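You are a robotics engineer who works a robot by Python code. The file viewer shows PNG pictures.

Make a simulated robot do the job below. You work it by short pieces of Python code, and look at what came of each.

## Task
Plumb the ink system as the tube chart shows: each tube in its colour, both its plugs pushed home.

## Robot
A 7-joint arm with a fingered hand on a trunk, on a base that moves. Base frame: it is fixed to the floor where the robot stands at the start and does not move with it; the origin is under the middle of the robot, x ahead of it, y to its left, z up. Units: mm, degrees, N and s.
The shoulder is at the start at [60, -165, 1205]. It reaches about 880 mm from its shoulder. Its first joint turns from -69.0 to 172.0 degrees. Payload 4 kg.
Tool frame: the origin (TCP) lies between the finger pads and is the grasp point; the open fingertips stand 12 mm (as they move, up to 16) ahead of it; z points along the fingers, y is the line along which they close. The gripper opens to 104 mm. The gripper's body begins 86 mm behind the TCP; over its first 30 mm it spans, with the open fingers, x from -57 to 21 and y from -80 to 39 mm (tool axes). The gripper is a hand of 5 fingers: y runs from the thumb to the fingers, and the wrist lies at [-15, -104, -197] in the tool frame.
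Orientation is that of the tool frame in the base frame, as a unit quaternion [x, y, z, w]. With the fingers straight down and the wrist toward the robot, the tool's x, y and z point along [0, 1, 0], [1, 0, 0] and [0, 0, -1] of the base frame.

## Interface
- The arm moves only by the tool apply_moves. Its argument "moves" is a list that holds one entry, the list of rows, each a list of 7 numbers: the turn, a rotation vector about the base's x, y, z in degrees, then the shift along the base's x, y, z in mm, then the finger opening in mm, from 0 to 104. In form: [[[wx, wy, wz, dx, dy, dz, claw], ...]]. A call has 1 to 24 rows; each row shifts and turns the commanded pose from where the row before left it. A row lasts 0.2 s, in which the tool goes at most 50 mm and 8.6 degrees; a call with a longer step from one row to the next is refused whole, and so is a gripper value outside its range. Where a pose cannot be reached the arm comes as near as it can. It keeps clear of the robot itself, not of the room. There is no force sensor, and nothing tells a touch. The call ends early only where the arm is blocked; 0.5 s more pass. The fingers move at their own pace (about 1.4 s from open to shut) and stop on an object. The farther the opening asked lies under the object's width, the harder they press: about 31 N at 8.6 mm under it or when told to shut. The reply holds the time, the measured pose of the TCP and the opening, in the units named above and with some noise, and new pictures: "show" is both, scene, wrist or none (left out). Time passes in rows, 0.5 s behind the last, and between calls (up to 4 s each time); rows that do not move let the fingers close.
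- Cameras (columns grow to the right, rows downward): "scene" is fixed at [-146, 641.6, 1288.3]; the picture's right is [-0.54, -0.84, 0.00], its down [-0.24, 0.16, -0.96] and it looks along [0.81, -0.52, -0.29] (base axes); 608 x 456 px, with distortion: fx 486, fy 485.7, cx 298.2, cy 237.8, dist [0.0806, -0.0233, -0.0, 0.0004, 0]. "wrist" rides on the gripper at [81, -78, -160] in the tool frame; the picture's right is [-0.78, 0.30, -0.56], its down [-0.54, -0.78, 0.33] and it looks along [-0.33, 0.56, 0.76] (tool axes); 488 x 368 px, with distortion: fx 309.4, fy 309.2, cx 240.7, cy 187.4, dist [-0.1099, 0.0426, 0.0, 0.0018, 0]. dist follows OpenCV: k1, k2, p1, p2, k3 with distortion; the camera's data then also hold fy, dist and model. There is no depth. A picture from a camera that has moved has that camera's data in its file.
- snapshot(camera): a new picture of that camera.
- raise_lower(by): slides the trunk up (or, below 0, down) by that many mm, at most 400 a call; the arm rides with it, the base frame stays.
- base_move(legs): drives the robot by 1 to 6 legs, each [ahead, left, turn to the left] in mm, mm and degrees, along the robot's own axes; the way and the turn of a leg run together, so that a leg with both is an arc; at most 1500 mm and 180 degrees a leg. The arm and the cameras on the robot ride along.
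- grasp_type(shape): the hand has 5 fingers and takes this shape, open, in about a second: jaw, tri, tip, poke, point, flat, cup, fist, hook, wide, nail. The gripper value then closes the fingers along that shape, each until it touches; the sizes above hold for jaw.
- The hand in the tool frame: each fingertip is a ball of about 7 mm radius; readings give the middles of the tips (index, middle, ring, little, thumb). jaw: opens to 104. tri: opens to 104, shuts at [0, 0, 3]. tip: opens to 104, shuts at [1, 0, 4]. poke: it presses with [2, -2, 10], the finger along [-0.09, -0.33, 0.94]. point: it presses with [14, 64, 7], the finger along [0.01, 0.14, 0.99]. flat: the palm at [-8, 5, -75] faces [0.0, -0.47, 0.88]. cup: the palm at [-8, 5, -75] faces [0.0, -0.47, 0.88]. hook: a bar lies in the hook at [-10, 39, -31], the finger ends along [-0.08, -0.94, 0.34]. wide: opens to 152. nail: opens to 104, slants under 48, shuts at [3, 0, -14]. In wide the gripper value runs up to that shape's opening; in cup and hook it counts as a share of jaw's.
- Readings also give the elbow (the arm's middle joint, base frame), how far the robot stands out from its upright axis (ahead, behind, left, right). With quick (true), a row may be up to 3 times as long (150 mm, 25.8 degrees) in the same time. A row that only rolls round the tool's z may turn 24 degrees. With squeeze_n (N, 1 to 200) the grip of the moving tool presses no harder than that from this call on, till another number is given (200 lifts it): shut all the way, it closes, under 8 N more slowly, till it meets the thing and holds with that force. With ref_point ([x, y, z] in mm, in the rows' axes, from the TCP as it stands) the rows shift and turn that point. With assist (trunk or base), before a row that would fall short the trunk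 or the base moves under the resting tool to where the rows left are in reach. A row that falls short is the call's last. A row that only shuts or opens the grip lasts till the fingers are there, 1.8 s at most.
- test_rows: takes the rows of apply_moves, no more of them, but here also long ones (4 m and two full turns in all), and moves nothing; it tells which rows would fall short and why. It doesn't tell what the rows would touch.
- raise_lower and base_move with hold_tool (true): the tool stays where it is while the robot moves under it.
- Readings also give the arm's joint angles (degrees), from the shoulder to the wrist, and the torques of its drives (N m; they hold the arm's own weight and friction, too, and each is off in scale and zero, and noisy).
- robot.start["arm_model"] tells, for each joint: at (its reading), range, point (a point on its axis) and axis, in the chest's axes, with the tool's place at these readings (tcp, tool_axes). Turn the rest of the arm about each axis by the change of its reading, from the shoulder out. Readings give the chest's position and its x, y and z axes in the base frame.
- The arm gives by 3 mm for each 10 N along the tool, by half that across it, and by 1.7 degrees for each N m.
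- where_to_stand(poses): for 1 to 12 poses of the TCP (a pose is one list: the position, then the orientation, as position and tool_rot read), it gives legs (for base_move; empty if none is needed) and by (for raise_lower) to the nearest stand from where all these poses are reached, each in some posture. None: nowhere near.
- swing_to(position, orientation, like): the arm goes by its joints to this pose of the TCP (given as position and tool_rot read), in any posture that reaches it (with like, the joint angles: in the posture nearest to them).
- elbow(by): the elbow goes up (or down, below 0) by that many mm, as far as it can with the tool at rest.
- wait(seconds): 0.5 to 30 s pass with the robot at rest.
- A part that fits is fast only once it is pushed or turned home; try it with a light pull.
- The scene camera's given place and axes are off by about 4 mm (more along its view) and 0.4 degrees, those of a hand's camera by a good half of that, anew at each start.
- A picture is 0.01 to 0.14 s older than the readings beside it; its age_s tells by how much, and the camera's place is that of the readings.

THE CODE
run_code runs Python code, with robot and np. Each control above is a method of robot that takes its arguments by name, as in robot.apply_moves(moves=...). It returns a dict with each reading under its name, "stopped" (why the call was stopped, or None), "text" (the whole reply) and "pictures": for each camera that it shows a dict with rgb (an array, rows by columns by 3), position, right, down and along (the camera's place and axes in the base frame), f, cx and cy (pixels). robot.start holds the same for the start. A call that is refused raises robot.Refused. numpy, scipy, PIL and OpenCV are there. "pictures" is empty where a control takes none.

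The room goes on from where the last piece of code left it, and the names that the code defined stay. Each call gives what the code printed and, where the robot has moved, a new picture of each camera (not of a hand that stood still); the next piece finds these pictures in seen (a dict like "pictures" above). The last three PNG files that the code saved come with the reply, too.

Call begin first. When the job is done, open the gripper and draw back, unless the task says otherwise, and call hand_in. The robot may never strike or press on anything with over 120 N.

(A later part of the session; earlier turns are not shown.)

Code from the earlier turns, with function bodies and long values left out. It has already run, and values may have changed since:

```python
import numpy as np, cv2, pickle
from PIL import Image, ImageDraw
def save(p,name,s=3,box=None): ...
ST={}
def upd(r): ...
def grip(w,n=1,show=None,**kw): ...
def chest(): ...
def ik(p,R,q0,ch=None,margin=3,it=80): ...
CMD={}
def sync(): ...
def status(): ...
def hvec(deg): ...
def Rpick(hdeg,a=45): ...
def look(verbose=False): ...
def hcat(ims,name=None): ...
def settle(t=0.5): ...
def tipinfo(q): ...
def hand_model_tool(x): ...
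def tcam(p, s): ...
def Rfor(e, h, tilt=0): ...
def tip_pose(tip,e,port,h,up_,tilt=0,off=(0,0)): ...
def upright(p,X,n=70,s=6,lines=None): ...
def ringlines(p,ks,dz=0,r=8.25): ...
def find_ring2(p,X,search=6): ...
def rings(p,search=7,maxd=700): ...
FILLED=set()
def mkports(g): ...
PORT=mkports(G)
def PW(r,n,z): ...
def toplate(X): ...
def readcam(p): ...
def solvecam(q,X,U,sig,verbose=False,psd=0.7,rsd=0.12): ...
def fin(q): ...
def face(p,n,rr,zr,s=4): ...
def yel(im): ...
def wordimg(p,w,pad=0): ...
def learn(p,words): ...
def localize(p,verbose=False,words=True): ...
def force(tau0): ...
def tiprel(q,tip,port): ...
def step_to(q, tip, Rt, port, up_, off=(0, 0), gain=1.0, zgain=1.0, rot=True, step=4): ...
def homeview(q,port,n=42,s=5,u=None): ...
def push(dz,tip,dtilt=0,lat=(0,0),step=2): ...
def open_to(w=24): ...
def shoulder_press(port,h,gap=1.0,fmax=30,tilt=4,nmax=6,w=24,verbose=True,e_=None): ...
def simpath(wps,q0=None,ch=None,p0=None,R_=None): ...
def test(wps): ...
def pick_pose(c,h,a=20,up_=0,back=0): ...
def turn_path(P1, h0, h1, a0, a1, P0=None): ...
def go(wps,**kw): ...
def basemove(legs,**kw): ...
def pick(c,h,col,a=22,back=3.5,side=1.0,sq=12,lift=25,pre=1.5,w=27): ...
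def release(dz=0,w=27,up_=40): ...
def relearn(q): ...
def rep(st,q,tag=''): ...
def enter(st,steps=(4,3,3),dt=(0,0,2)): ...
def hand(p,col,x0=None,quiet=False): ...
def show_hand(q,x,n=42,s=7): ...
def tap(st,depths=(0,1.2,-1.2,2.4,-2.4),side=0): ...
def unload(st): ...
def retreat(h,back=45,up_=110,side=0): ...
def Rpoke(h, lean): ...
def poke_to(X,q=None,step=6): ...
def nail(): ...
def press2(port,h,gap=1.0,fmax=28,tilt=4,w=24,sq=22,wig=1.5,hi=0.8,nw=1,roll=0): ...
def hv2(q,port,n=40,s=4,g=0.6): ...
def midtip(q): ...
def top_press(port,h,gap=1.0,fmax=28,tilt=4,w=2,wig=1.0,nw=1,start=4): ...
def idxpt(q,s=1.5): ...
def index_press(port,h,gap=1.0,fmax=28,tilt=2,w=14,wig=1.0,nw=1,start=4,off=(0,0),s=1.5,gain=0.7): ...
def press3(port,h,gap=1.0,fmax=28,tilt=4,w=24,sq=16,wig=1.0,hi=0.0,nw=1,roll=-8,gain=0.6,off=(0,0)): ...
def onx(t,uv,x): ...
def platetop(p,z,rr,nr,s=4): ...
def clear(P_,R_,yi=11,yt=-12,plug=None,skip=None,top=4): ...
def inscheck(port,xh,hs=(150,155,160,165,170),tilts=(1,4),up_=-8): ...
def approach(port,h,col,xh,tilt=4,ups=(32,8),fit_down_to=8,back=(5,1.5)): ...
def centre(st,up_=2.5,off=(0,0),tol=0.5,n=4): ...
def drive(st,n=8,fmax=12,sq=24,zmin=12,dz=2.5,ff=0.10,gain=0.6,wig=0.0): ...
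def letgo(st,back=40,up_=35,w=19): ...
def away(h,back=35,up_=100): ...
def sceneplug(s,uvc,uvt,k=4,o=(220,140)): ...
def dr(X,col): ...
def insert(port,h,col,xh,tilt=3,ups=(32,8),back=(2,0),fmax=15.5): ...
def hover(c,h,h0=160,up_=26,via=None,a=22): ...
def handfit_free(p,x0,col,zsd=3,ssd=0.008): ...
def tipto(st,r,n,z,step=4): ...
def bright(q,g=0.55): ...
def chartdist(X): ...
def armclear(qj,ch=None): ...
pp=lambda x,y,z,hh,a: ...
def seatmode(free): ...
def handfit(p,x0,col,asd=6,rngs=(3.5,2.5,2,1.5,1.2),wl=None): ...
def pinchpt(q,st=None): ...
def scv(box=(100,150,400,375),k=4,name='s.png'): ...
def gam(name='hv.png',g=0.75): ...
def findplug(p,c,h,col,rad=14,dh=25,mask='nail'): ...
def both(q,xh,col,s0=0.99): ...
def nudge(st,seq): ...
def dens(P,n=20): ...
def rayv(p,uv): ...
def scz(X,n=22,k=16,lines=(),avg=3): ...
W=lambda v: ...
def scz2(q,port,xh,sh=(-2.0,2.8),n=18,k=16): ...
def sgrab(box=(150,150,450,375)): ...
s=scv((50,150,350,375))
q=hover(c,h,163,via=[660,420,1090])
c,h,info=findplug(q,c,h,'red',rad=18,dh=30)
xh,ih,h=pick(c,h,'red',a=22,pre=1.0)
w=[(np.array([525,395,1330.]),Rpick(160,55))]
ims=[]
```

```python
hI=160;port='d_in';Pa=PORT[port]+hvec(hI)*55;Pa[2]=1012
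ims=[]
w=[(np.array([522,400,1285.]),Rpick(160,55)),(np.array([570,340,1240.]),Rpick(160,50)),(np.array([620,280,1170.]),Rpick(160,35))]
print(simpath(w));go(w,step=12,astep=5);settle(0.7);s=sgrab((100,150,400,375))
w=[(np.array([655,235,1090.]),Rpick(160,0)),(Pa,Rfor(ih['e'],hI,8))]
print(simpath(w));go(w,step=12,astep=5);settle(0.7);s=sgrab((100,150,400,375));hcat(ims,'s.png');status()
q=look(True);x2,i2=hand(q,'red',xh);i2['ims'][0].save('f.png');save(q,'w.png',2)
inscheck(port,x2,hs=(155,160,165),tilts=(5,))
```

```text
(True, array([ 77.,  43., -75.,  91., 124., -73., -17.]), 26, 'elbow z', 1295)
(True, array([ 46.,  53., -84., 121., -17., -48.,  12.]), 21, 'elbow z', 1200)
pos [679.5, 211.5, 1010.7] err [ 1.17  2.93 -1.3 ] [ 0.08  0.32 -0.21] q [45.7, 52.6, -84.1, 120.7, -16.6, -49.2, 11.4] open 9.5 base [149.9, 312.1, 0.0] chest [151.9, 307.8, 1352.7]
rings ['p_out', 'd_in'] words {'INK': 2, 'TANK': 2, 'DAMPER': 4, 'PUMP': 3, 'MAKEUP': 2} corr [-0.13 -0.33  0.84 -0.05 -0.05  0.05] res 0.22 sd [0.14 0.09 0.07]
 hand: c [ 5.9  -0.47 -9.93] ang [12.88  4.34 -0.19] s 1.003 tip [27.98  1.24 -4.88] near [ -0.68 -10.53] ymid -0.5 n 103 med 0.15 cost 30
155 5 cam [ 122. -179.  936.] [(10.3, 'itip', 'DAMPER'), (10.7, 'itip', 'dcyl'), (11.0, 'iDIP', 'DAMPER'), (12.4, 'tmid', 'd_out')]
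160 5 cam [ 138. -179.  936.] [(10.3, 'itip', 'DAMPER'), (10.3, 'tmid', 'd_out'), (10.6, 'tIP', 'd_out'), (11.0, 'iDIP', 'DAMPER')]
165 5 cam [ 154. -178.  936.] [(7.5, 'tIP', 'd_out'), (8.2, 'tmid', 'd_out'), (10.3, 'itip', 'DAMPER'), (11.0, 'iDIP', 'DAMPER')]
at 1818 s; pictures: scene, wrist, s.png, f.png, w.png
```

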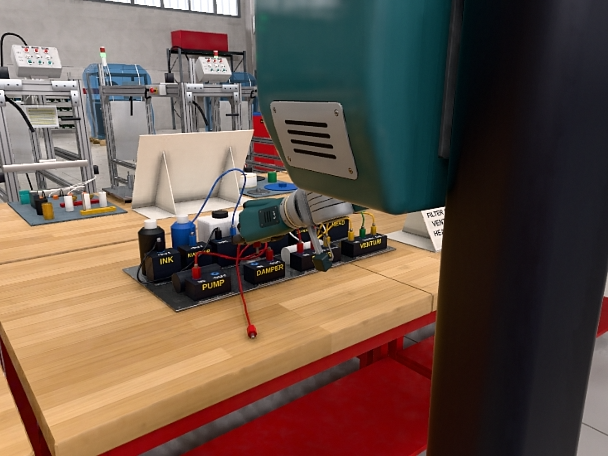

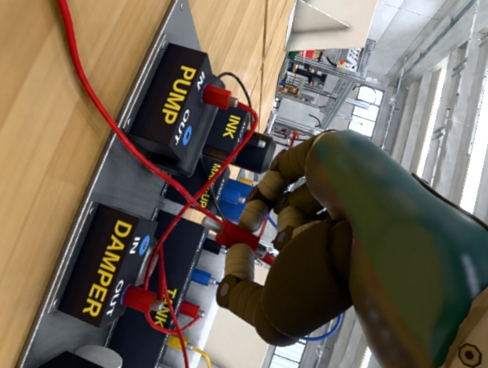

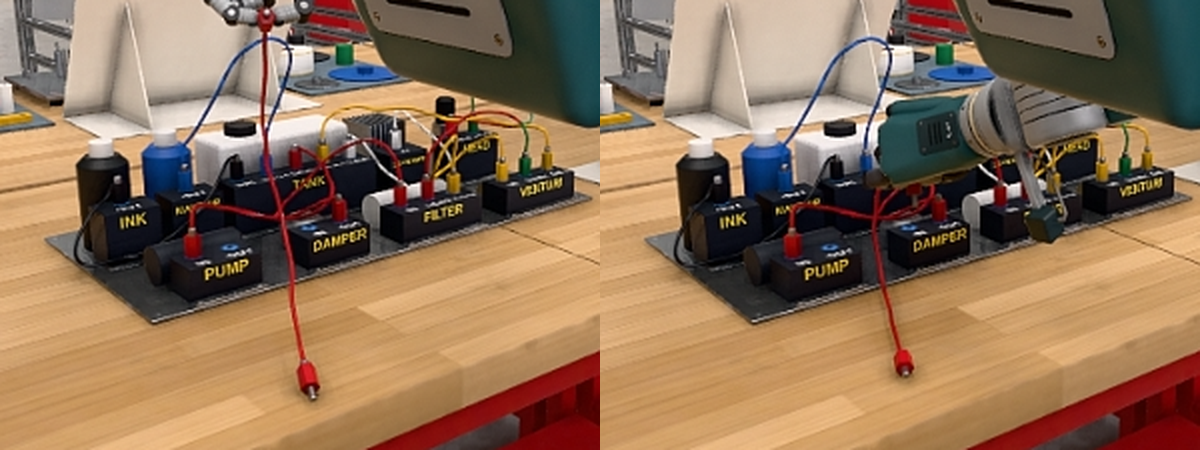

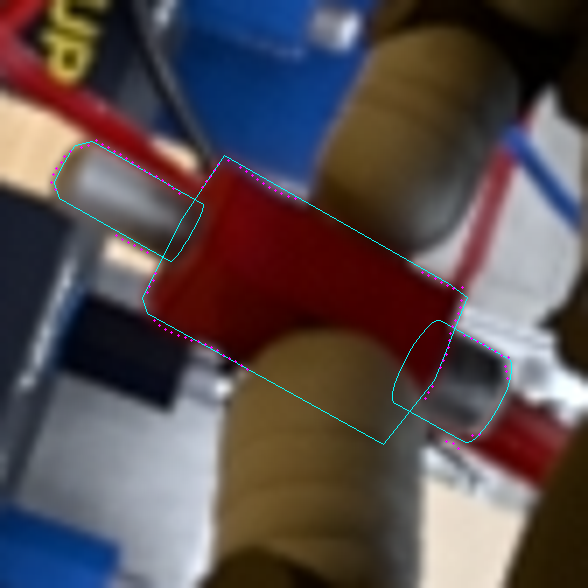

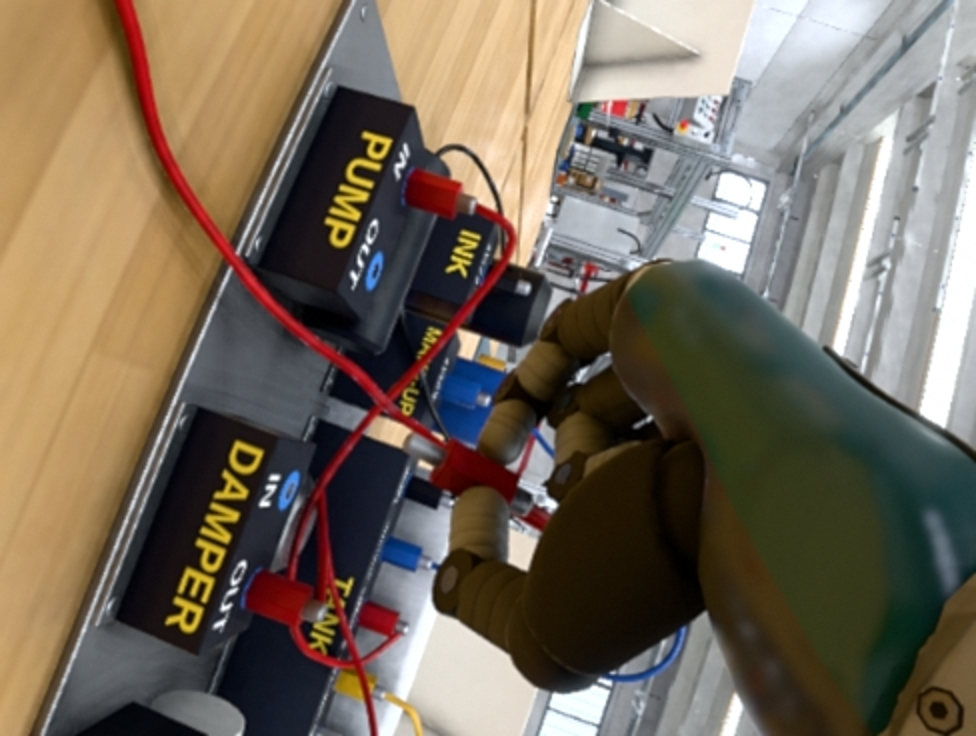

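```python
xh=x2;hI=161
st=approach(port,hI,'red',xh,tilt=7,ups=(30,8),back=(4,1));q=st['q']
hcat([scz2(q,port,st['xh']),hv2(q,port,36,8)],'f.png');save(q,'w.png',2)
```

```text
hand: c [  5.59  -0.08 -10.05] ang [11.24  1.62  3.  ] s 0.980 tip [27.35  0.54 -5.73] near [ -0.15 -10.51] ymid 0.4 n 91 med 0.06 cost 9
 up 30 tip [ 0.64 -5.36 29.51] lean r,n [1.  8.6] nr 2 nw 9 corr [-0.65 -1.17 -0.91] cam [ 142.73 -183.62  977.3 ]
 hand: c [ 5.93 -0.02 -9.81] ang [15.47  6.03  3.9 ] s 1.024 tip [28.15  2.41 -3.66] near [ -0.31 -10.54] ymid 0.4 n 91 med 0.11 cost 25
 up 8 tip [-1.21  2.83  8.66] lean r,n [5.3 0.8] nr 0 nw 9 corr [ 0.45 -1.17  0.27] cam [ 140.51 -177.88  950.74]
 clear [(9.5, 'tmid', 'd_out'), (11.1, 'tIP', 'd_out'), (13.6, 'itip', 'DAMPER'), (14.0, 'itip', 'dcyl')]
at 1822 s; pictures: scene, wrist, app.png, f.png, w.png
```

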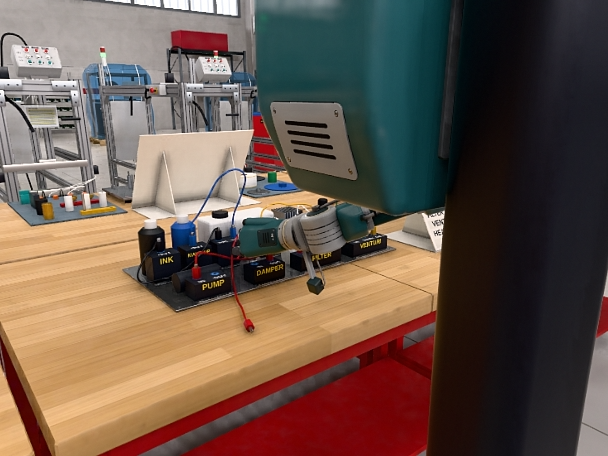

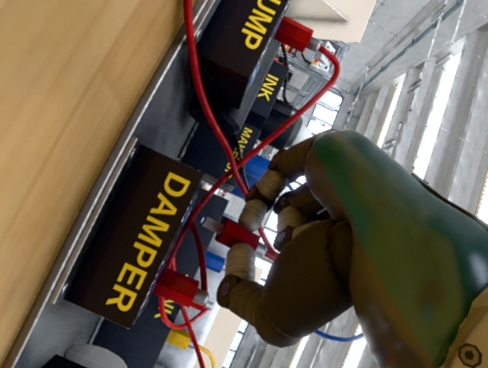

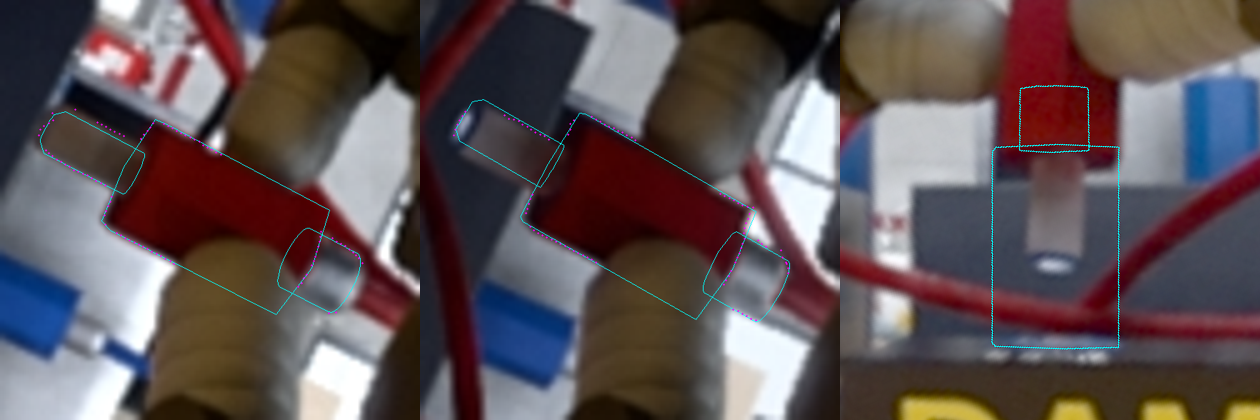

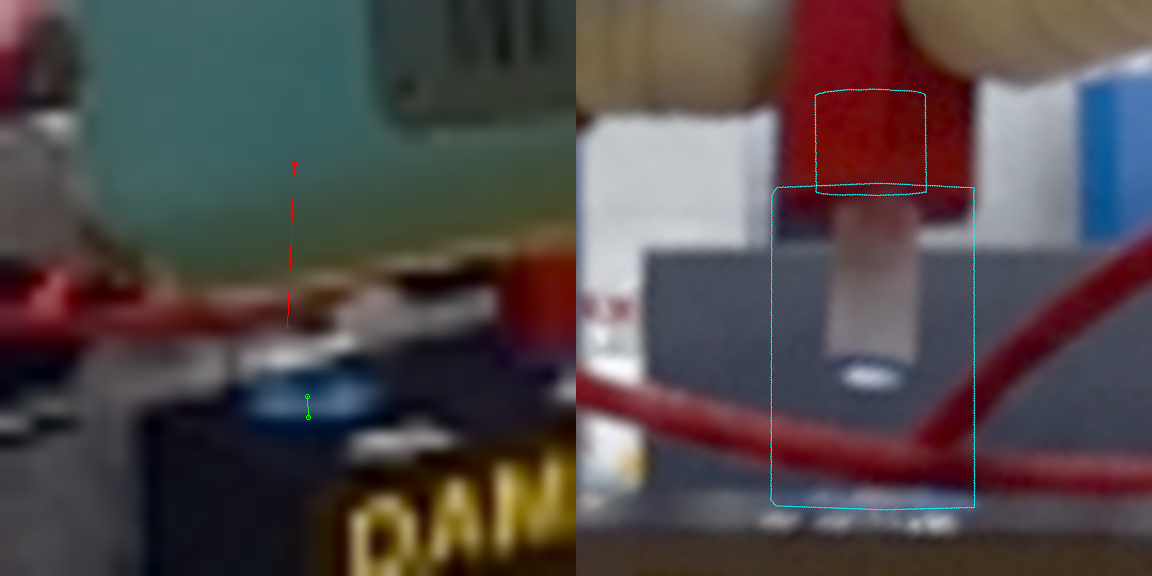

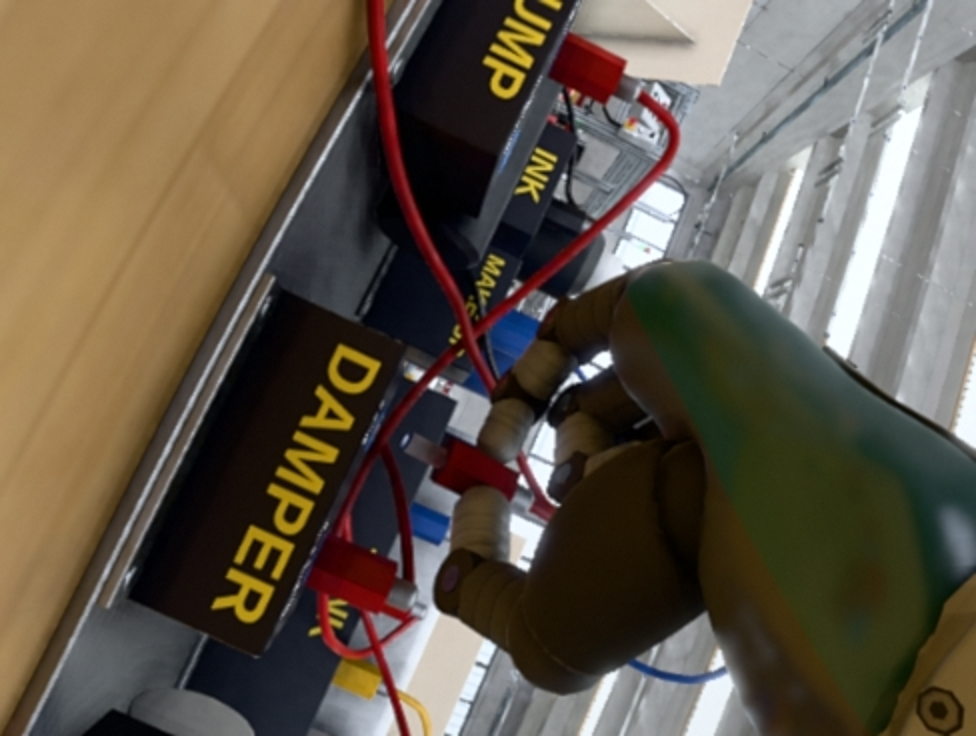

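```python
xh=np.array([5.6,-0.08,-10.05,11.2,1.6,3,0.995]);c_,e_,u_=hand_model_tool(xh)
st.update(xh=xh,e=e_,tip=c_+e_*22.9);print(tiprel(q,st['tip'],port));show_hand(q,xh).save('f.png')
grip(0,2,squeeze_n=24);st['sq']=24;st['q']=look()
ok=tap(st,depths=(0,-1.2,1.2));print(ok)
```

```text
[-0.26  0.44  9.41]
  centre tip [ 0.5  -0.2   2.33] F [-0. -0. -0.] nw 11 nr 0 cam z 943.7 dist 23.0
  centre tip [ 0.59 -0.15  2.4 ] F [-0. -0. -0.] nw 11 nr 0 cam z 943.7 dist 23.0
  centre tip [ 0.6  -0.18  2.36] F [-0. -0. -0.] nw 11 nr 0 cam z 943.7 dist 23.0
  centre tip [0.76 0.66 0.98] F [-0. -0. -0.] nw 11 nr 0 cam z 942.4 dist 23.0
  tap 0.0 tip [-0.13 -0.05 -2.57] F [1.13 0.04 1.83] nw 9 nr 0 cam z 938.7 dist 23.0
True
at 1828 s; pictures: scene, wrist, f.png, ent.png
```

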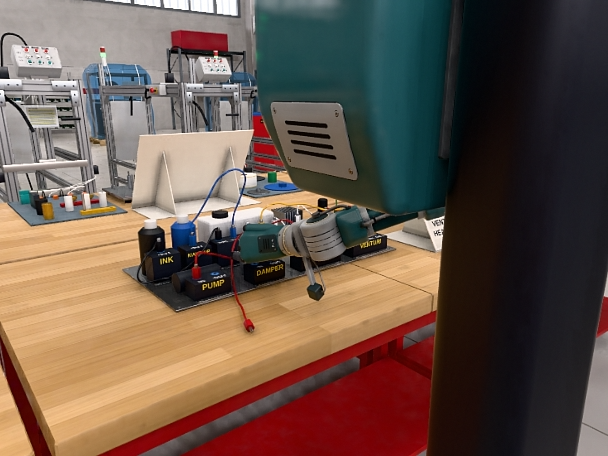

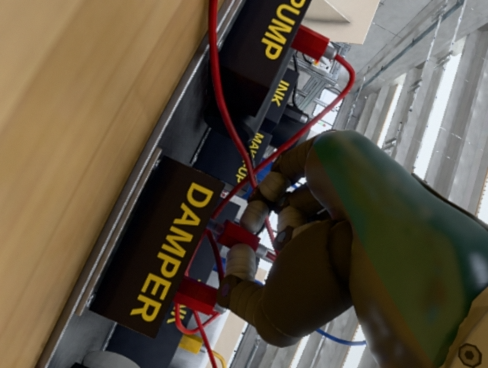

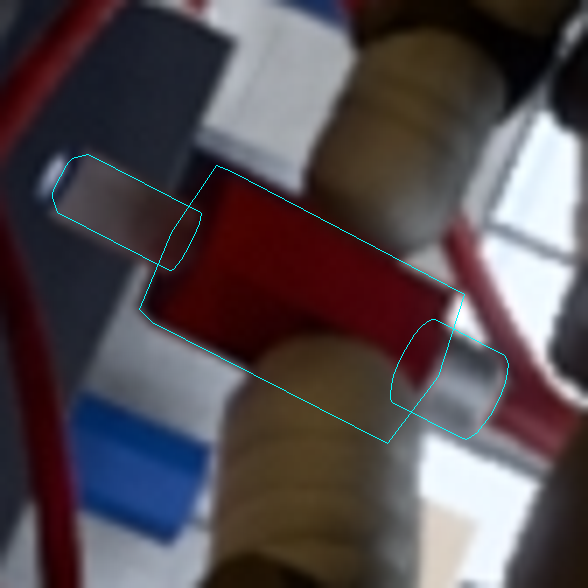

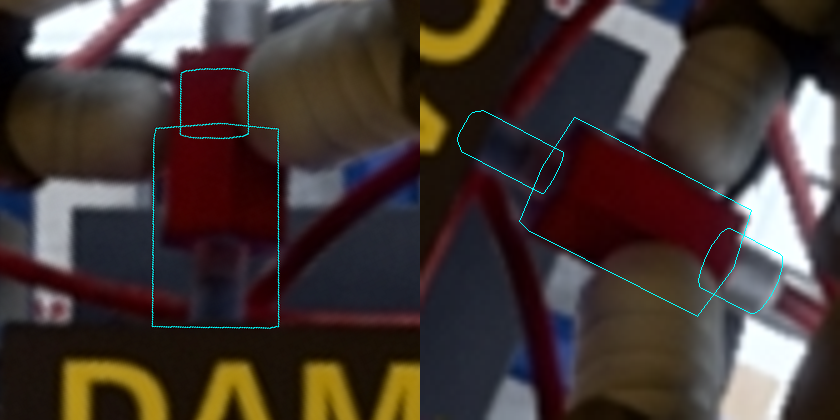

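```python
F=drive(st,n=4,fmax=8,zmin=8);Image.open('drv.png').save('drv0.png')
if (pinchpt(st['q'])-PORT[port])[2]<19.5: F=drive(st,n=9,fmax=14.5,zmin=9)
```

```text
start pinch [ 1.95  2.   21.76] F [1.13 0.04 1.83] nw 9 cam z 938.1 dist 23.0
   upright pinch [ 1.47  1.66 22.14] F [ 0.37 -2.56  2.45] nw 9 cam z 938.2 dist 24.4
   upright pinch [ 0.48  0.9  21.35] F [ 4.44 -2.5   0.59] nw 10 cam z 937.3 dist 24.4
   push pinch [ 0.26  0.94 20.72] F [ 2.61 -2.96  4.55] nw 10 cam z 936.1 dist 24.4
   push pinch [ 0.39  0.94 19.2 ] F [ 3.4  -2.51  4.83] nw 10 cam z 934.7 dist 24.4
   push pinch [-0.35  0.36 18.14] F [ 5.2  -1.56  6.36] nw 8 cam z 932.9 dist 22.5
   push pinch [-0.26  0.31 17.06] F [ 4.14 -1.    9.01] nw 8 cam z 931.6 dist 22.5
   start pinch [-0.26  0.31 17.06] F [ 4.14 -1.    9.01] nw 8 cam z 931.6 dist 22.5
   push pinch [-0.73 -0.39 15.86] F [ 5.49 -1.1  10.14] nw 8 cam z 930.2 dist 22.5
   push pinch [ 0.06 -1.03 12.28] F [ 4.91 -1.35  8.3 ] nw 8 cam z 927.2 dist 23.2
   push pinch [ 0.02 -1.05 11.31] F [ 3.31 -2.59 11.74] nw 8 cam z 925.9 dist 23.2
   push pinch [ 0.2  -0.96 10.46] F [ 1.8  -3.19 16.22] nw 8 cam z 924.7 dist 23.3
at 1836 s; pictures: scene, wrist, drv0.png, drv.png
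```

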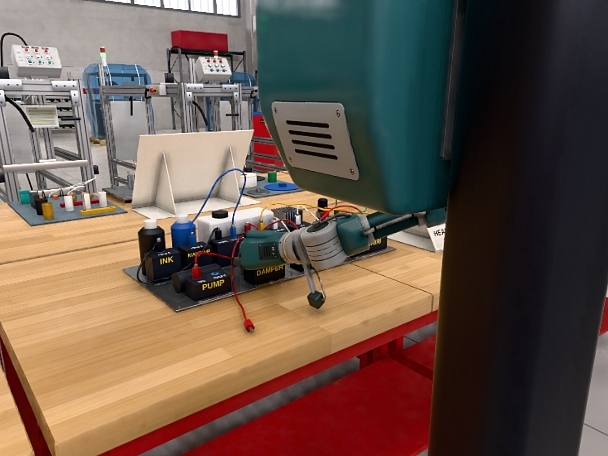

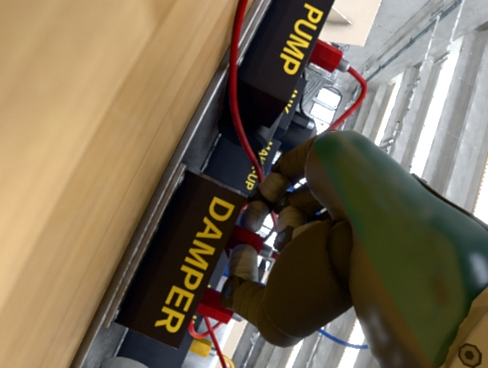

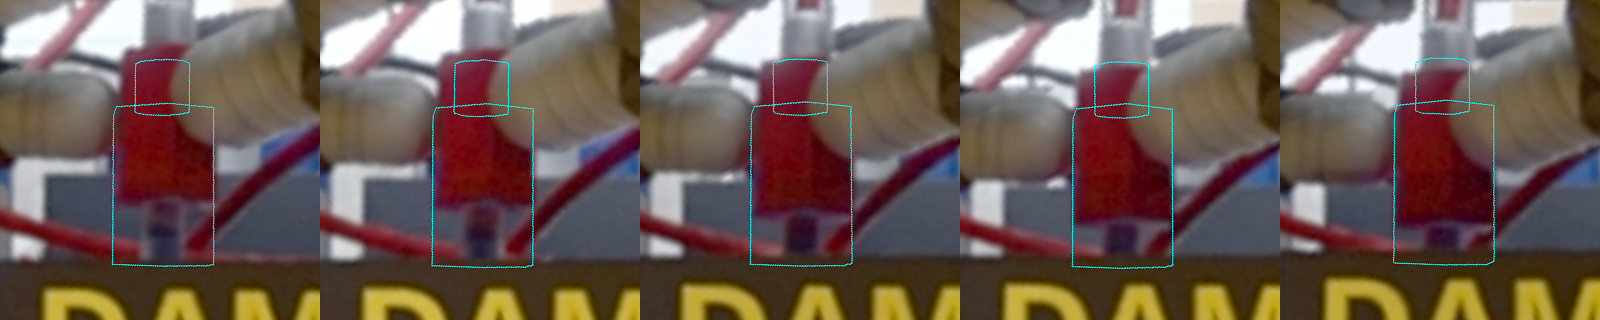

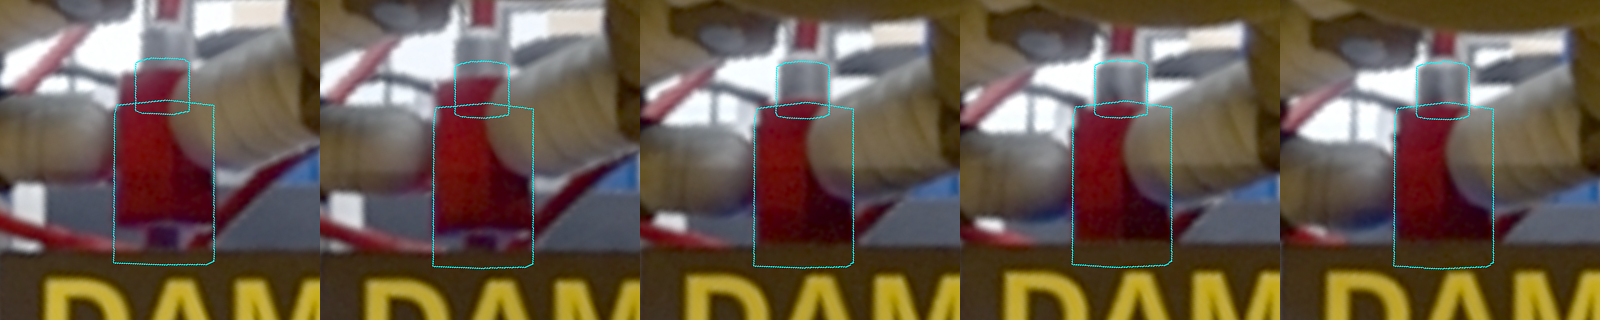

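```python
q=letgo(st,36,35,w=19);FILLED.add('d_in')
away(161,40,100);upd(robot.elbow(by=90));sync();status()
s=scv((100,150,400,375))
```

```text
pos [654.0, 215.5, 1090.5] err [0. 0. 0.] [0. 0. 0.] q [77.8, 52.3, -118.6, 132.9, -25.6, -65.8, 26.4] open 26.5 base [149.9, 312.1, 0.0] chest [152.5, 307.5, 1353.0]
at 1846 s; pictures: scene, wrist, hv.png, s.png
```

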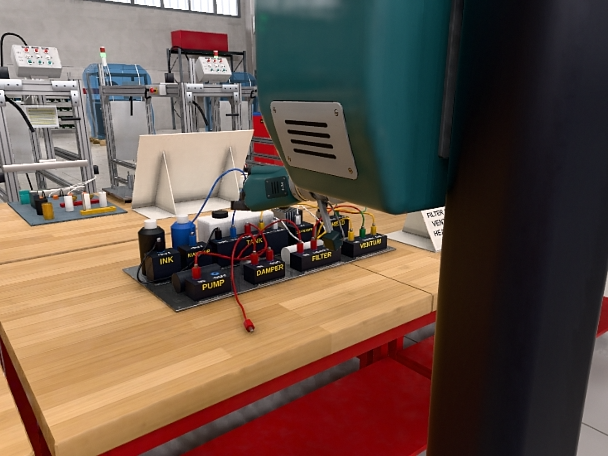

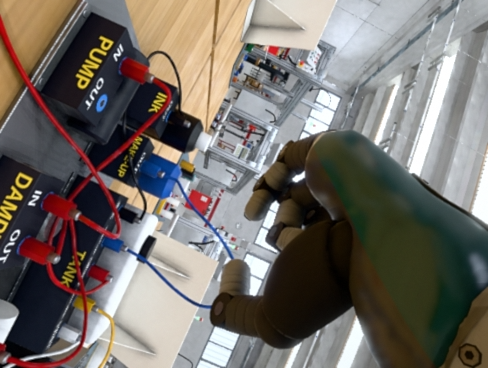

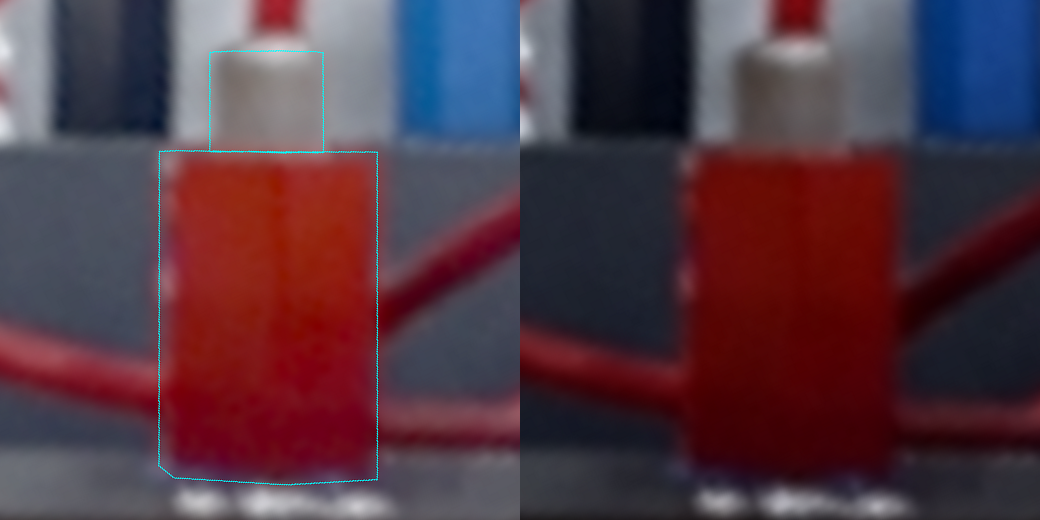

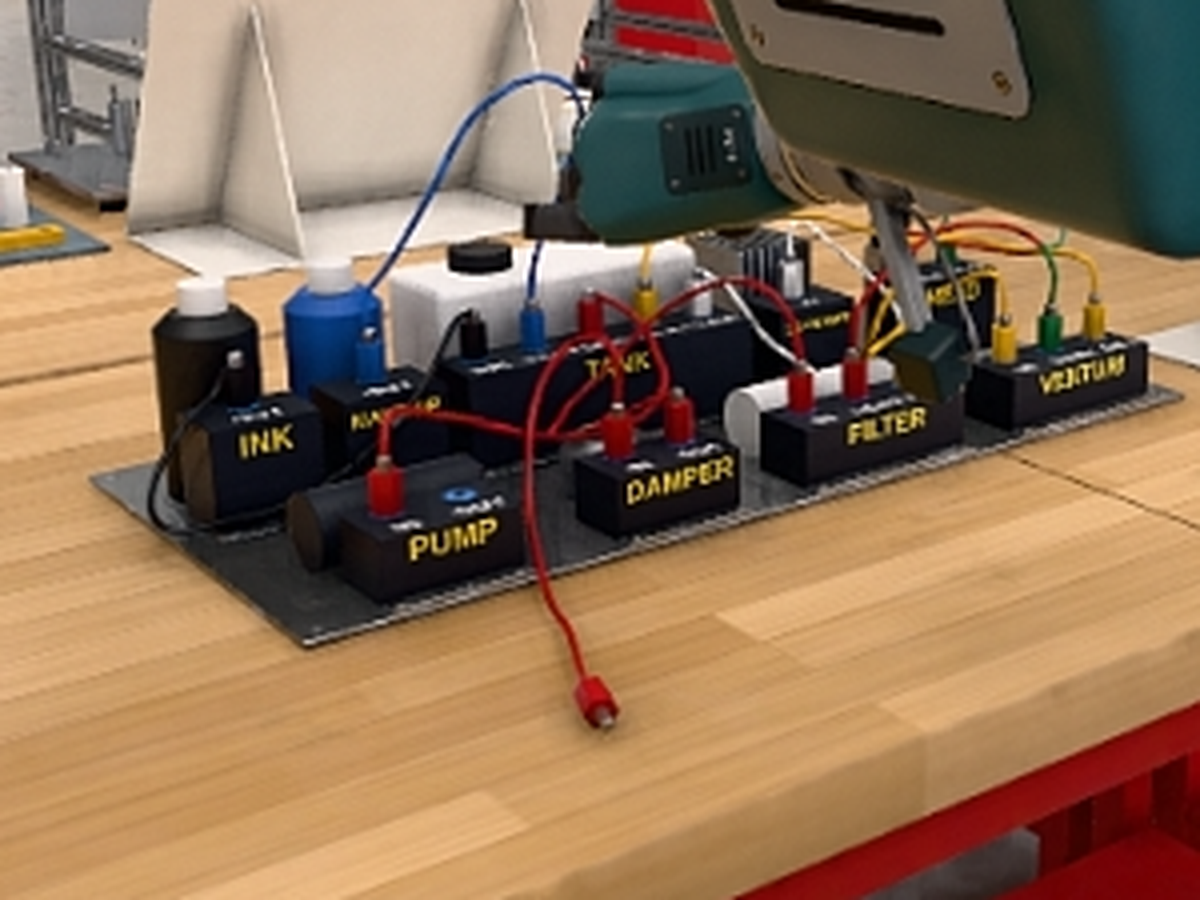

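```python
c,h=sceneplug(s,(595,698),(606,722),o=(100,150));c=c+[7,-6,0]
q=hover(c,h,161,via=[590,280,1085]);c,h,info=findplug(q,c,h,'red',rad=18,dh=30);info['im'].save('f.png')
```

```text
scene plug [534.34 307.83 907.2 ] 164.63864288995723
(True, array([  76.,   39., -117.,   97.,  122.,  -30.,  -40.]), 9, 'elbow z', 1276)
pos [540.6, 304.3, 917.2] err [-1.29  2.83 -1.41] [-0.14  0.    0.17] q [75.5, 38.8, -116.2, 97.6, 120.4, -30.2, -38.0] open 26.5 base [149.9, 312.1, 0.0] chest [152.6, 308.9, 1350.9]
 plug [539.85 303.55 907.19 166.    -0.05   3.15] -> [539.85 303.55] coarse [539.97 303.01] 163 score 0.54 n 117 med 0.13 rings 0
at 1851 s; pictures: scene, wrist, w.png, f.png
```

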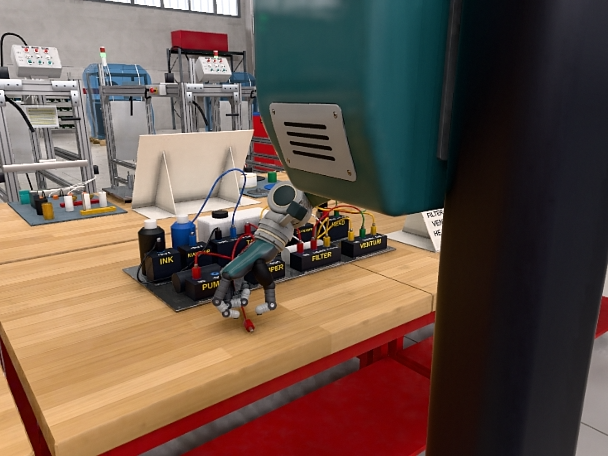

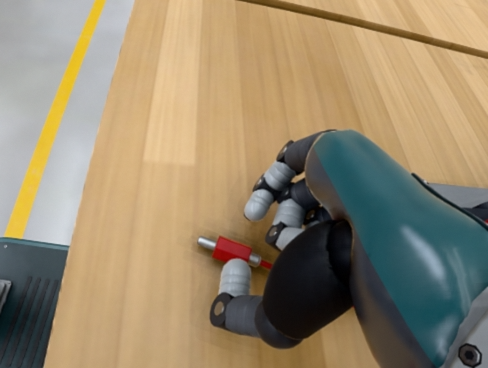

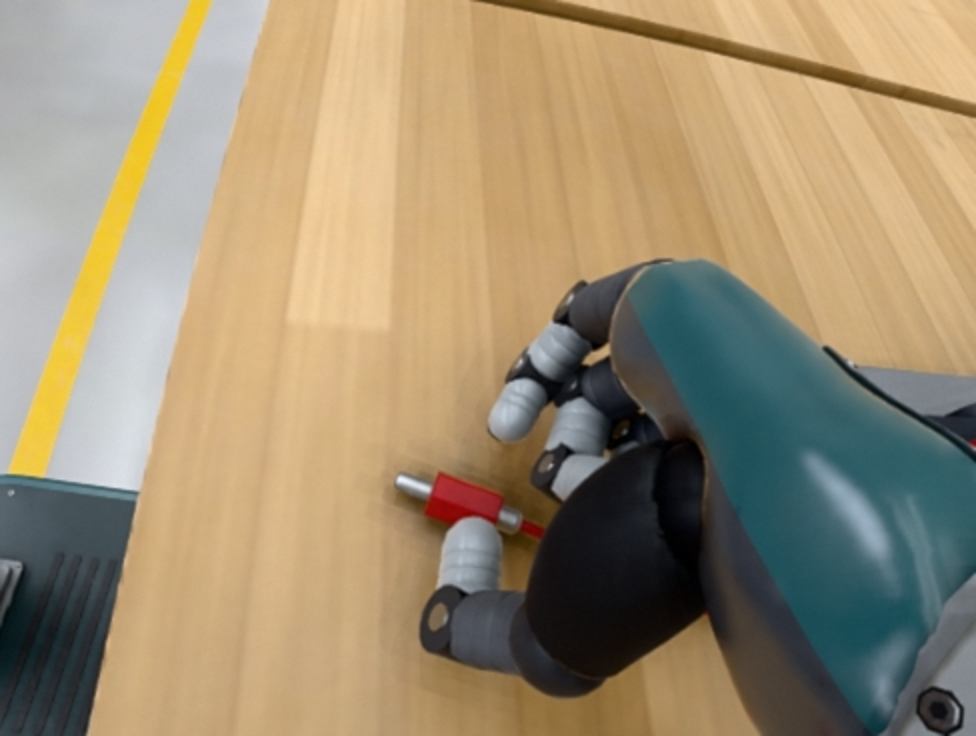

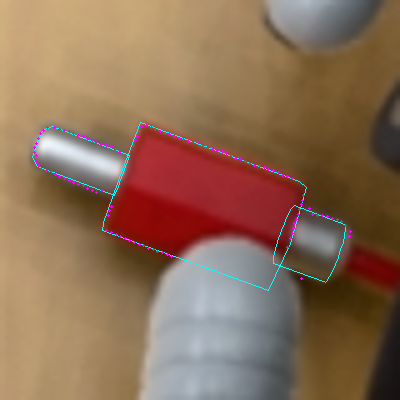

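```python
xh,ih,h=pick(c,h,'red',a=22,pre=1.0)
o=both(look(),xh,'red');status()
port='p_out';inscheck(port,xh,hs=(185,195,205),tilts=(5,))
c_,C_=chest()
for dy in (-240,-160,-80,0,80,140):
    hI=195;ch=(c_+[0,dy,0],C_)
    Pa=PORT[port]+hvec(hI)*60;Pa[2]=1010
    P_,R_=tip_pose(ih['tip'],ih['e'],port,hI,-8,5)
    qq=np.array(ST['joint angles'])
    for k in range(1,9): qq,ok=ik(CMD['p'],CMD['R'],qq,(c_+[0,dy*k/8,0],C_))
    w=[(np.array([570,290,1030.]),Rpick(170,10)),(np.array([600,275,1030.]),Rfor(ih['e'],185,15)),(Pa,Rfor(ih['e'],hI,8)),(P_,R_)]
    print(dy,simpath(w,qq,ch))
```

```text
plug [539.82 303.55 907.18 166.03  -0.05   2.79] -> [539.82 303.55] coarse [539.89 302.88] 165 score 0.55 n 117 med 0.11 rings 0
 plug [539.71 303.44 907.2  165.68  -0.03   1.52] -> [539.71 303.44] coarse [539.82 303.55] 166 score 0.61 n 128 med 0.09 rings 0
 down: e [0.52 0.46 0.11] F [-0.63 -2.78  7.86]
 shut: open 12.9 idx [  2.9  12.  -15.1] thb [  2.9 -13.1 -17.3] dist 25.2
 lifted: open 11.8 idx [  3.9  12.6 -14.1] thb [  2.9 -13.2 -15.6] dist 25.9
 hand: c [  5.29   0.19 -10.03] ang [23.94  2.71  2.45] s 1.017 tip [26.32  1.28 -0.69] near [  0.09 -10.91] ymid -0.3 n 113 med 0.08 cost 13
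 hand: c [  5.53   0.17 -10.08] ang [20.34  0.85  1.62] s 1.007 tip [26.91  0.51 -2.15] near [  0.13 -10.9 ] ymid -0.3 n 128 med 0.07 cost 15
 hand: c [  6.23  -0.53 -11.44] ang [20.33  0.84  1.57] s 0.997 tip [27.4 -0.2 -3.6] near [ -0.58 -12.53] ymid -0.3 n 129 med 0.07 cost 16
pos [540.2, 305.2, 914.7] err [-0.83  3.19 -2.34] [-0.2   0.16  0.38] q [74.4, 38.3, -115.1, 96.5, 120.4, -31.5, -39.4] open 11.8 base [149.9, 312.1, 0.0] chest [151.9, 307.1, 1351.9]
185 5 cam [ 117. -164.  965.] [(3.7, 'iDIP', 'p_in'), (6.0, 'mPIP', 'p_in'), (8.1, 'iPIP', 'p_in'), (9.5, 'itip', 'pcyl')]
195 5 cam [ 144. -148.  965.] [(7.1, 'iDIP', 'p_in'), (9.7, 'ttip', 'pcyl'), (9.8, 'mPIP', 'p_in'), (10.6, 'itip', 'PUMP')]
205 5 cam [ 168. -127.  965.] [(8.4, 'ttip', 'pcyl'), (9.8, 'tmid', 'pcyl'), (10.6, 'itip', 'PUMP'), (11.1, 'iDIP', 'p_in')]
-240 (False, array([  87.,   -7., -143.,   77.,  145.,   33., -101.]), 3, 'elbow z', 1301)
-160 (False, array([  86.,    8., -139.,   86.,  136.,   32., -105.]), 3, 'elbow z', 1308)
-80 (True, array([  63.,   33., -103.,   91.,  -28.,  -10.,   23.]), 14, 'elbow z', 1214)
0 (True, array([ 57.,  44., -94.,  93., -13.,  -1.,   3.]), 14, 'elbow z', 1210)
80 (True, array([ 60.,  52., -99.,  92.,  14.,  10., -24.]), 15, 'elbow z', 1239)
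140 (True, array([  83.,   51., -132.,   88.,   54.,   26.,  -52.]), 5, 'elbow z', 1300)
at 1857 s; pictures: scene, wrist, pick.png
```

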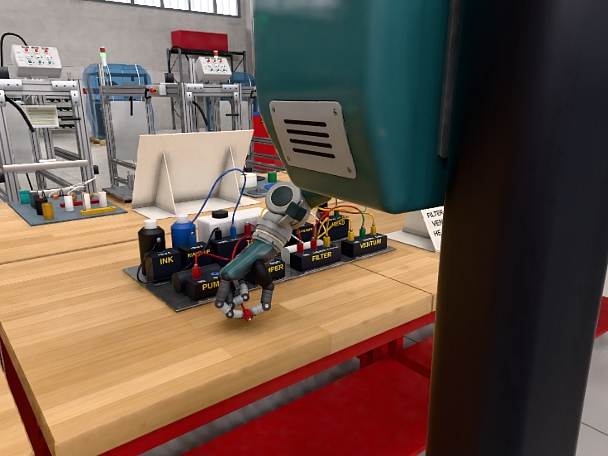

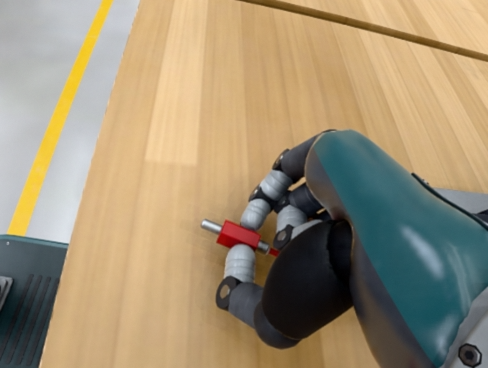

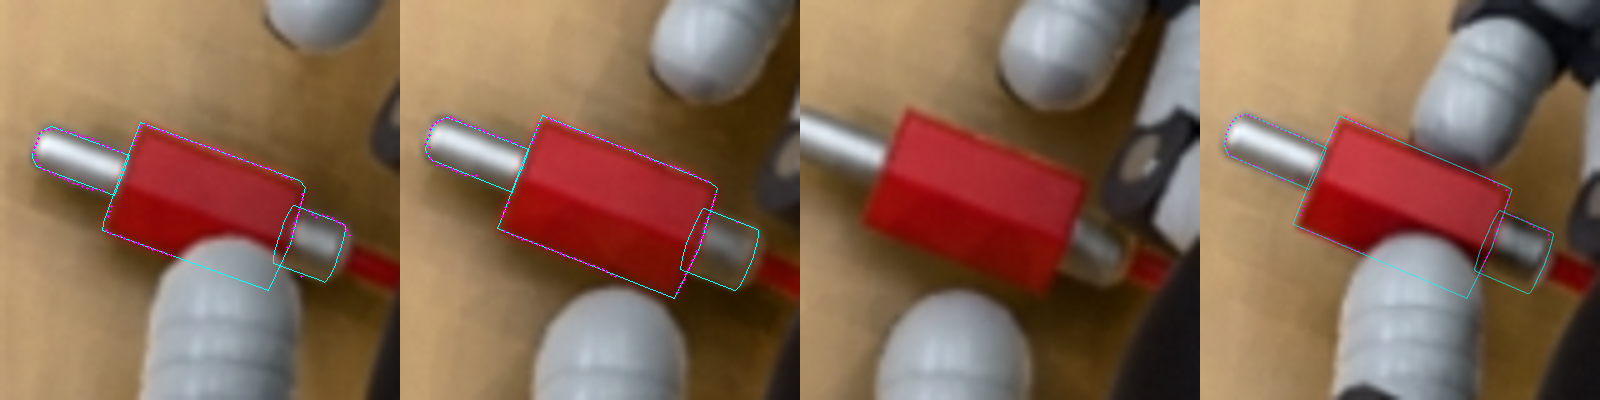

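```python
grip(0,2,squeeze_n=22)
xh,ih=hand(look(),'red',xh)
w=[(np.array([565,290,1020.]),Rpick(168,10)),(np.array([610,275,1030.]),Rfor(ih['e'],172,14))]
print(simpath(w));go(w,step=15,astep=5);status()
basemove([[0,-140,0]],hold_tool=True)
hI=195;Pa=PORT[port]+hvec(hI)*58;Pa[2]=1008
w=[(Pa,Rfor(ih['e'],hI,8))];print(simpath(w));go(w,step=12,astep=4);settle(0.5);status()
q=look(True);x2,i2=hand(q,'red',xh);i2['ims'][0].save('f.png');save(q,'w.png',2);s=scv((100,150,400,375))
```

```text
hand: c [ 5.52 -0.07 -9.89] ang [19.49  5.31  5.42] s 1.006 tip [26.89  2.03 -2.32] near [ -0.29 -10.67] ymid -0.3 n 107 med 0.13 cost 24
(True, array([  76.,   47., -118.,  131.,  -12.,  -54.,   22.]), 12, 'elbow z', 1282)
pos [609.8, 274.9, 1028.7] err [-0.2 -0.1 -1.3] [-0.26 -0.12 -0.22] q [73.0, 48.0, -114.4, 132.1, -10.9, -54.8, 18.8] open 10.6 base [149.9, 312.1, 0.0] chest [152.2, 307.8, 1348.5]
pos [608.9, 276.9, 1029.6] err [0. 0. 0.] [0. 0. 0.] q [68.7, 21.2, -108.2, 120.6, -3.0, -69.5, 17.8] open 10.6 base [147.1, 171.8, -0.2] chest [151.5, 169.0, 1354.6]
(True, array([  72.,   31., -112.,  109.,  -16.,  -29.,   16.]), 25, 'elbow z', 1240)
pos [666.2, 269.8, 1008.6] err [0.5  0.42 0.6 ] [-0.1  -0.07 -0.28] q [71.9, 31.0, -111.5, 109.5, -14.7, -30.0, 14.1] open 9.4 base [147.1, 171.9, -0.2] chest [151.7, 167.8, 1353.7]
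rings ['p_out'] words {'DAMPER': 2, 'MAKEUP': 1, 'INK': 2, 'PUMP': 3} corr [-0.5   0.05 -0.27  0.03  0.11  0.13] res 0.1 sd [0.16 0.09 0.09]
 hand: c [  5.91  -0.73 -10.15] ang [ 8.32 -0.09  2.8 ] s 0.966 tip [27.56 -0.76 -6.98] near [ -0.72 -10.53] ymid -0.9 n 91 med 0.08 cost 14
at 1868 s; pictures: scene, wrist, f.png, w.png, s.png
```

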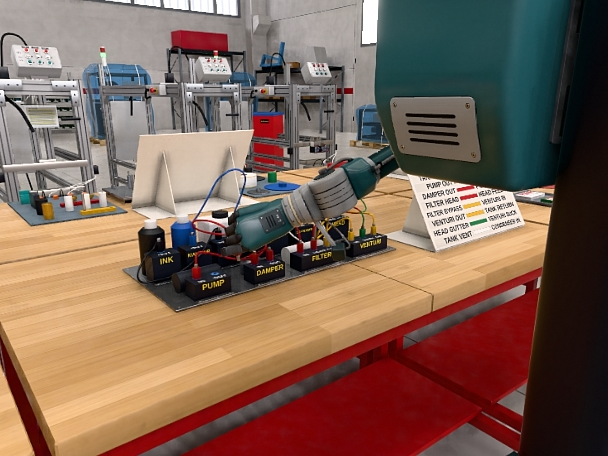

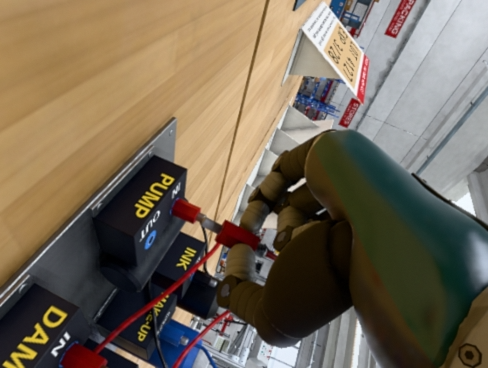

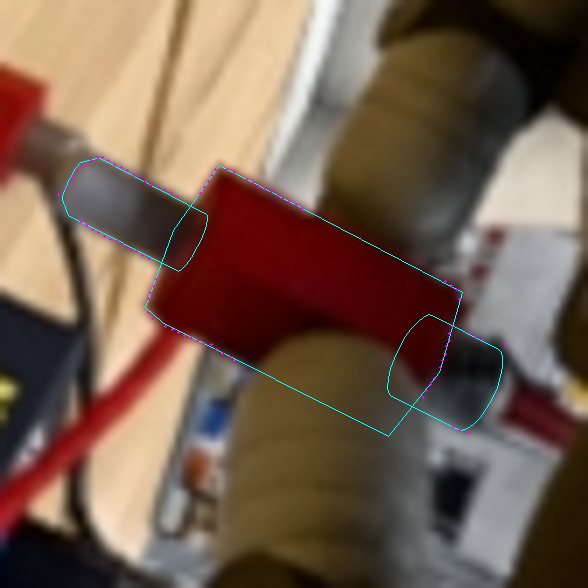

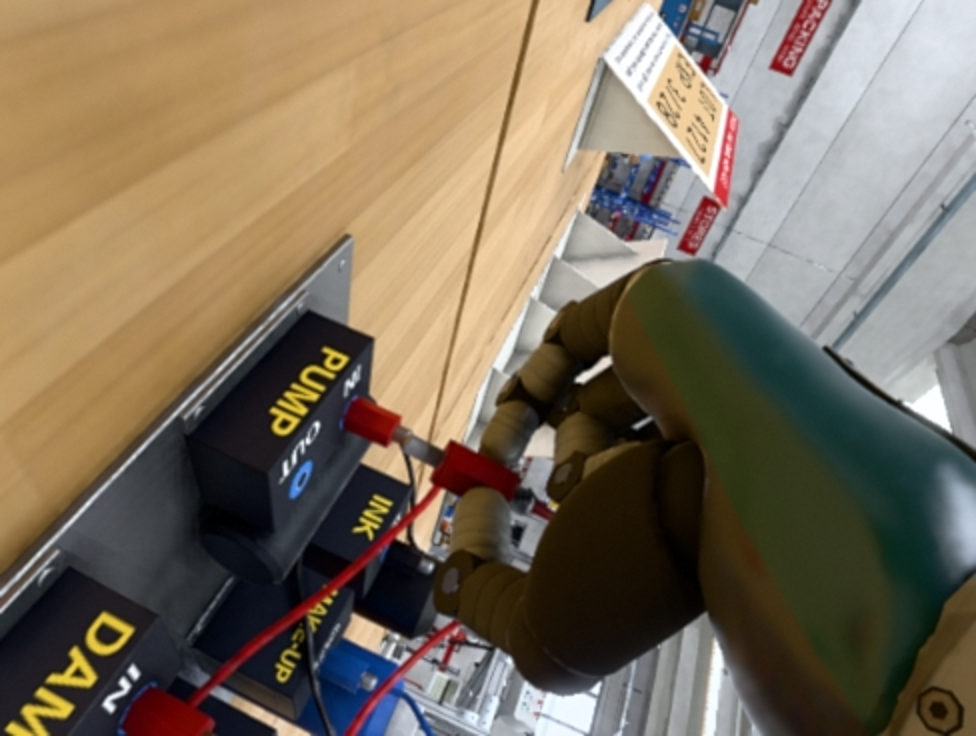

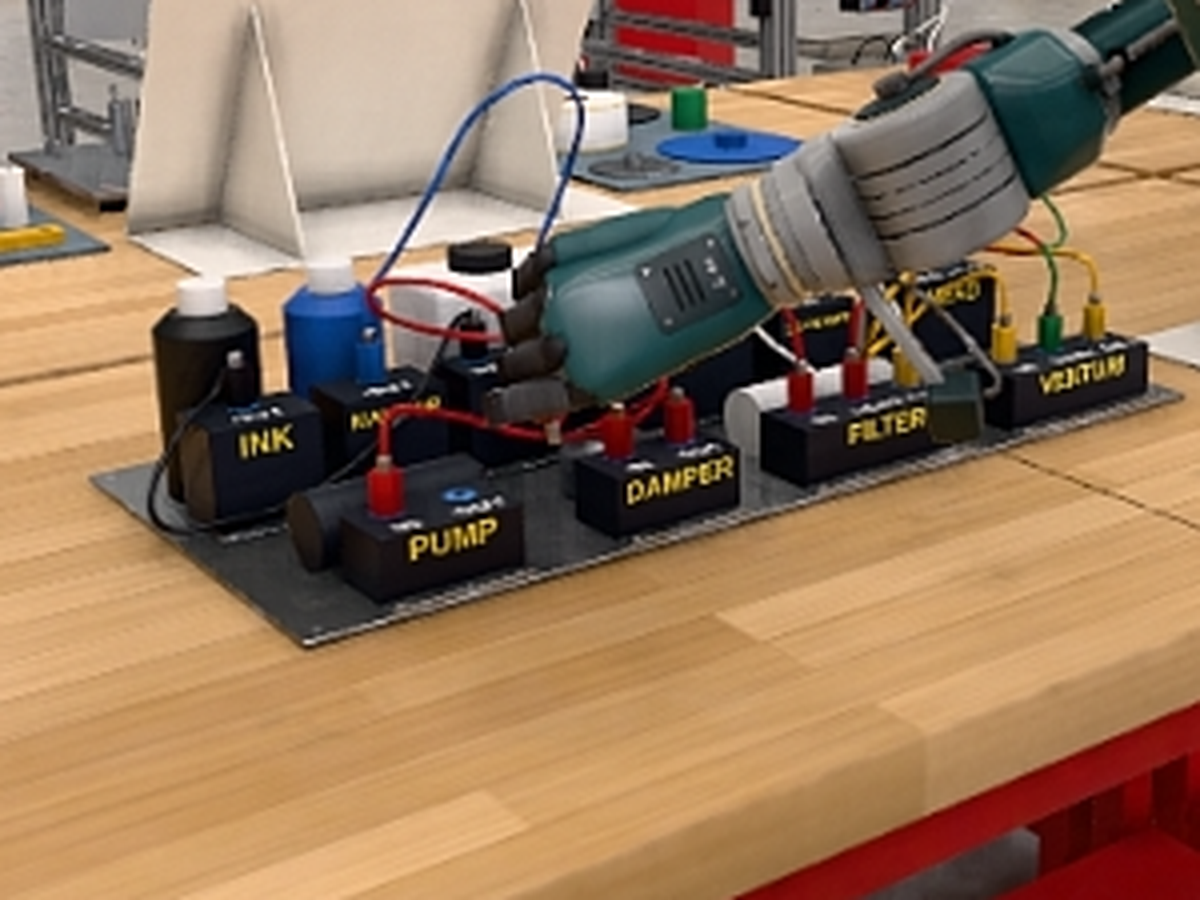

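```python
xh=np.array([5.9,-0.5,-10.1,10.5,1.2,3,0.99])
st=approach(port,hI,'red',xh,tilt=8,ups=(32,9),back=(6,1));q=st['q']
hcat([scz2(q,port,st['xh'],sh=(-2.0,2.8),n=20,k=14),hv2(q,port,35,8)],'f.png');save(q,'w.png',2)
```

```text
hand: c [  6.27  -0.45 -10.15] ang [ 9.93  1.15 -1.15] s 0.980 tip [28.12 -0.   -6.33] near [ -0.51 -10.67] ymid -0.9 n 81 med 0.06 cost 14
 up 32 tip [ 2.26 -5.84 31.71] lean r,n [-1.6  8.2] nr 1 nw 8 corr [1.09 0.33 0.08] cam [ 145.48 -150.29  972.6 ]
 hand: c [  5.76  -0.74 -10.18] ang [ 9.08 -1.82  7.37] s 0.960 tip [27.23 -1.43 -6.75] near [ -0.66 -10.57] ymid -0.9 n 70 med 0.10 cost 14
 up 9 tip [ 0.16 -0.31  9.03] lean r,n [-4.2  8.3] nr 0 nw 7 corr [ 0.88 -0.41 -0.01] cam [ 141.93 -144.9   947.5 ]
 clear [(5.4, 'iDIP', 'p_in'), (9.5, 'ttip', 'pcyl'), (10.9, 'mPIP', 'p_in'), (11.1, 'tmid', 'pcyl')]
at 1872 s; pictures: scene, wrist, app.png, f.png, w.png
```

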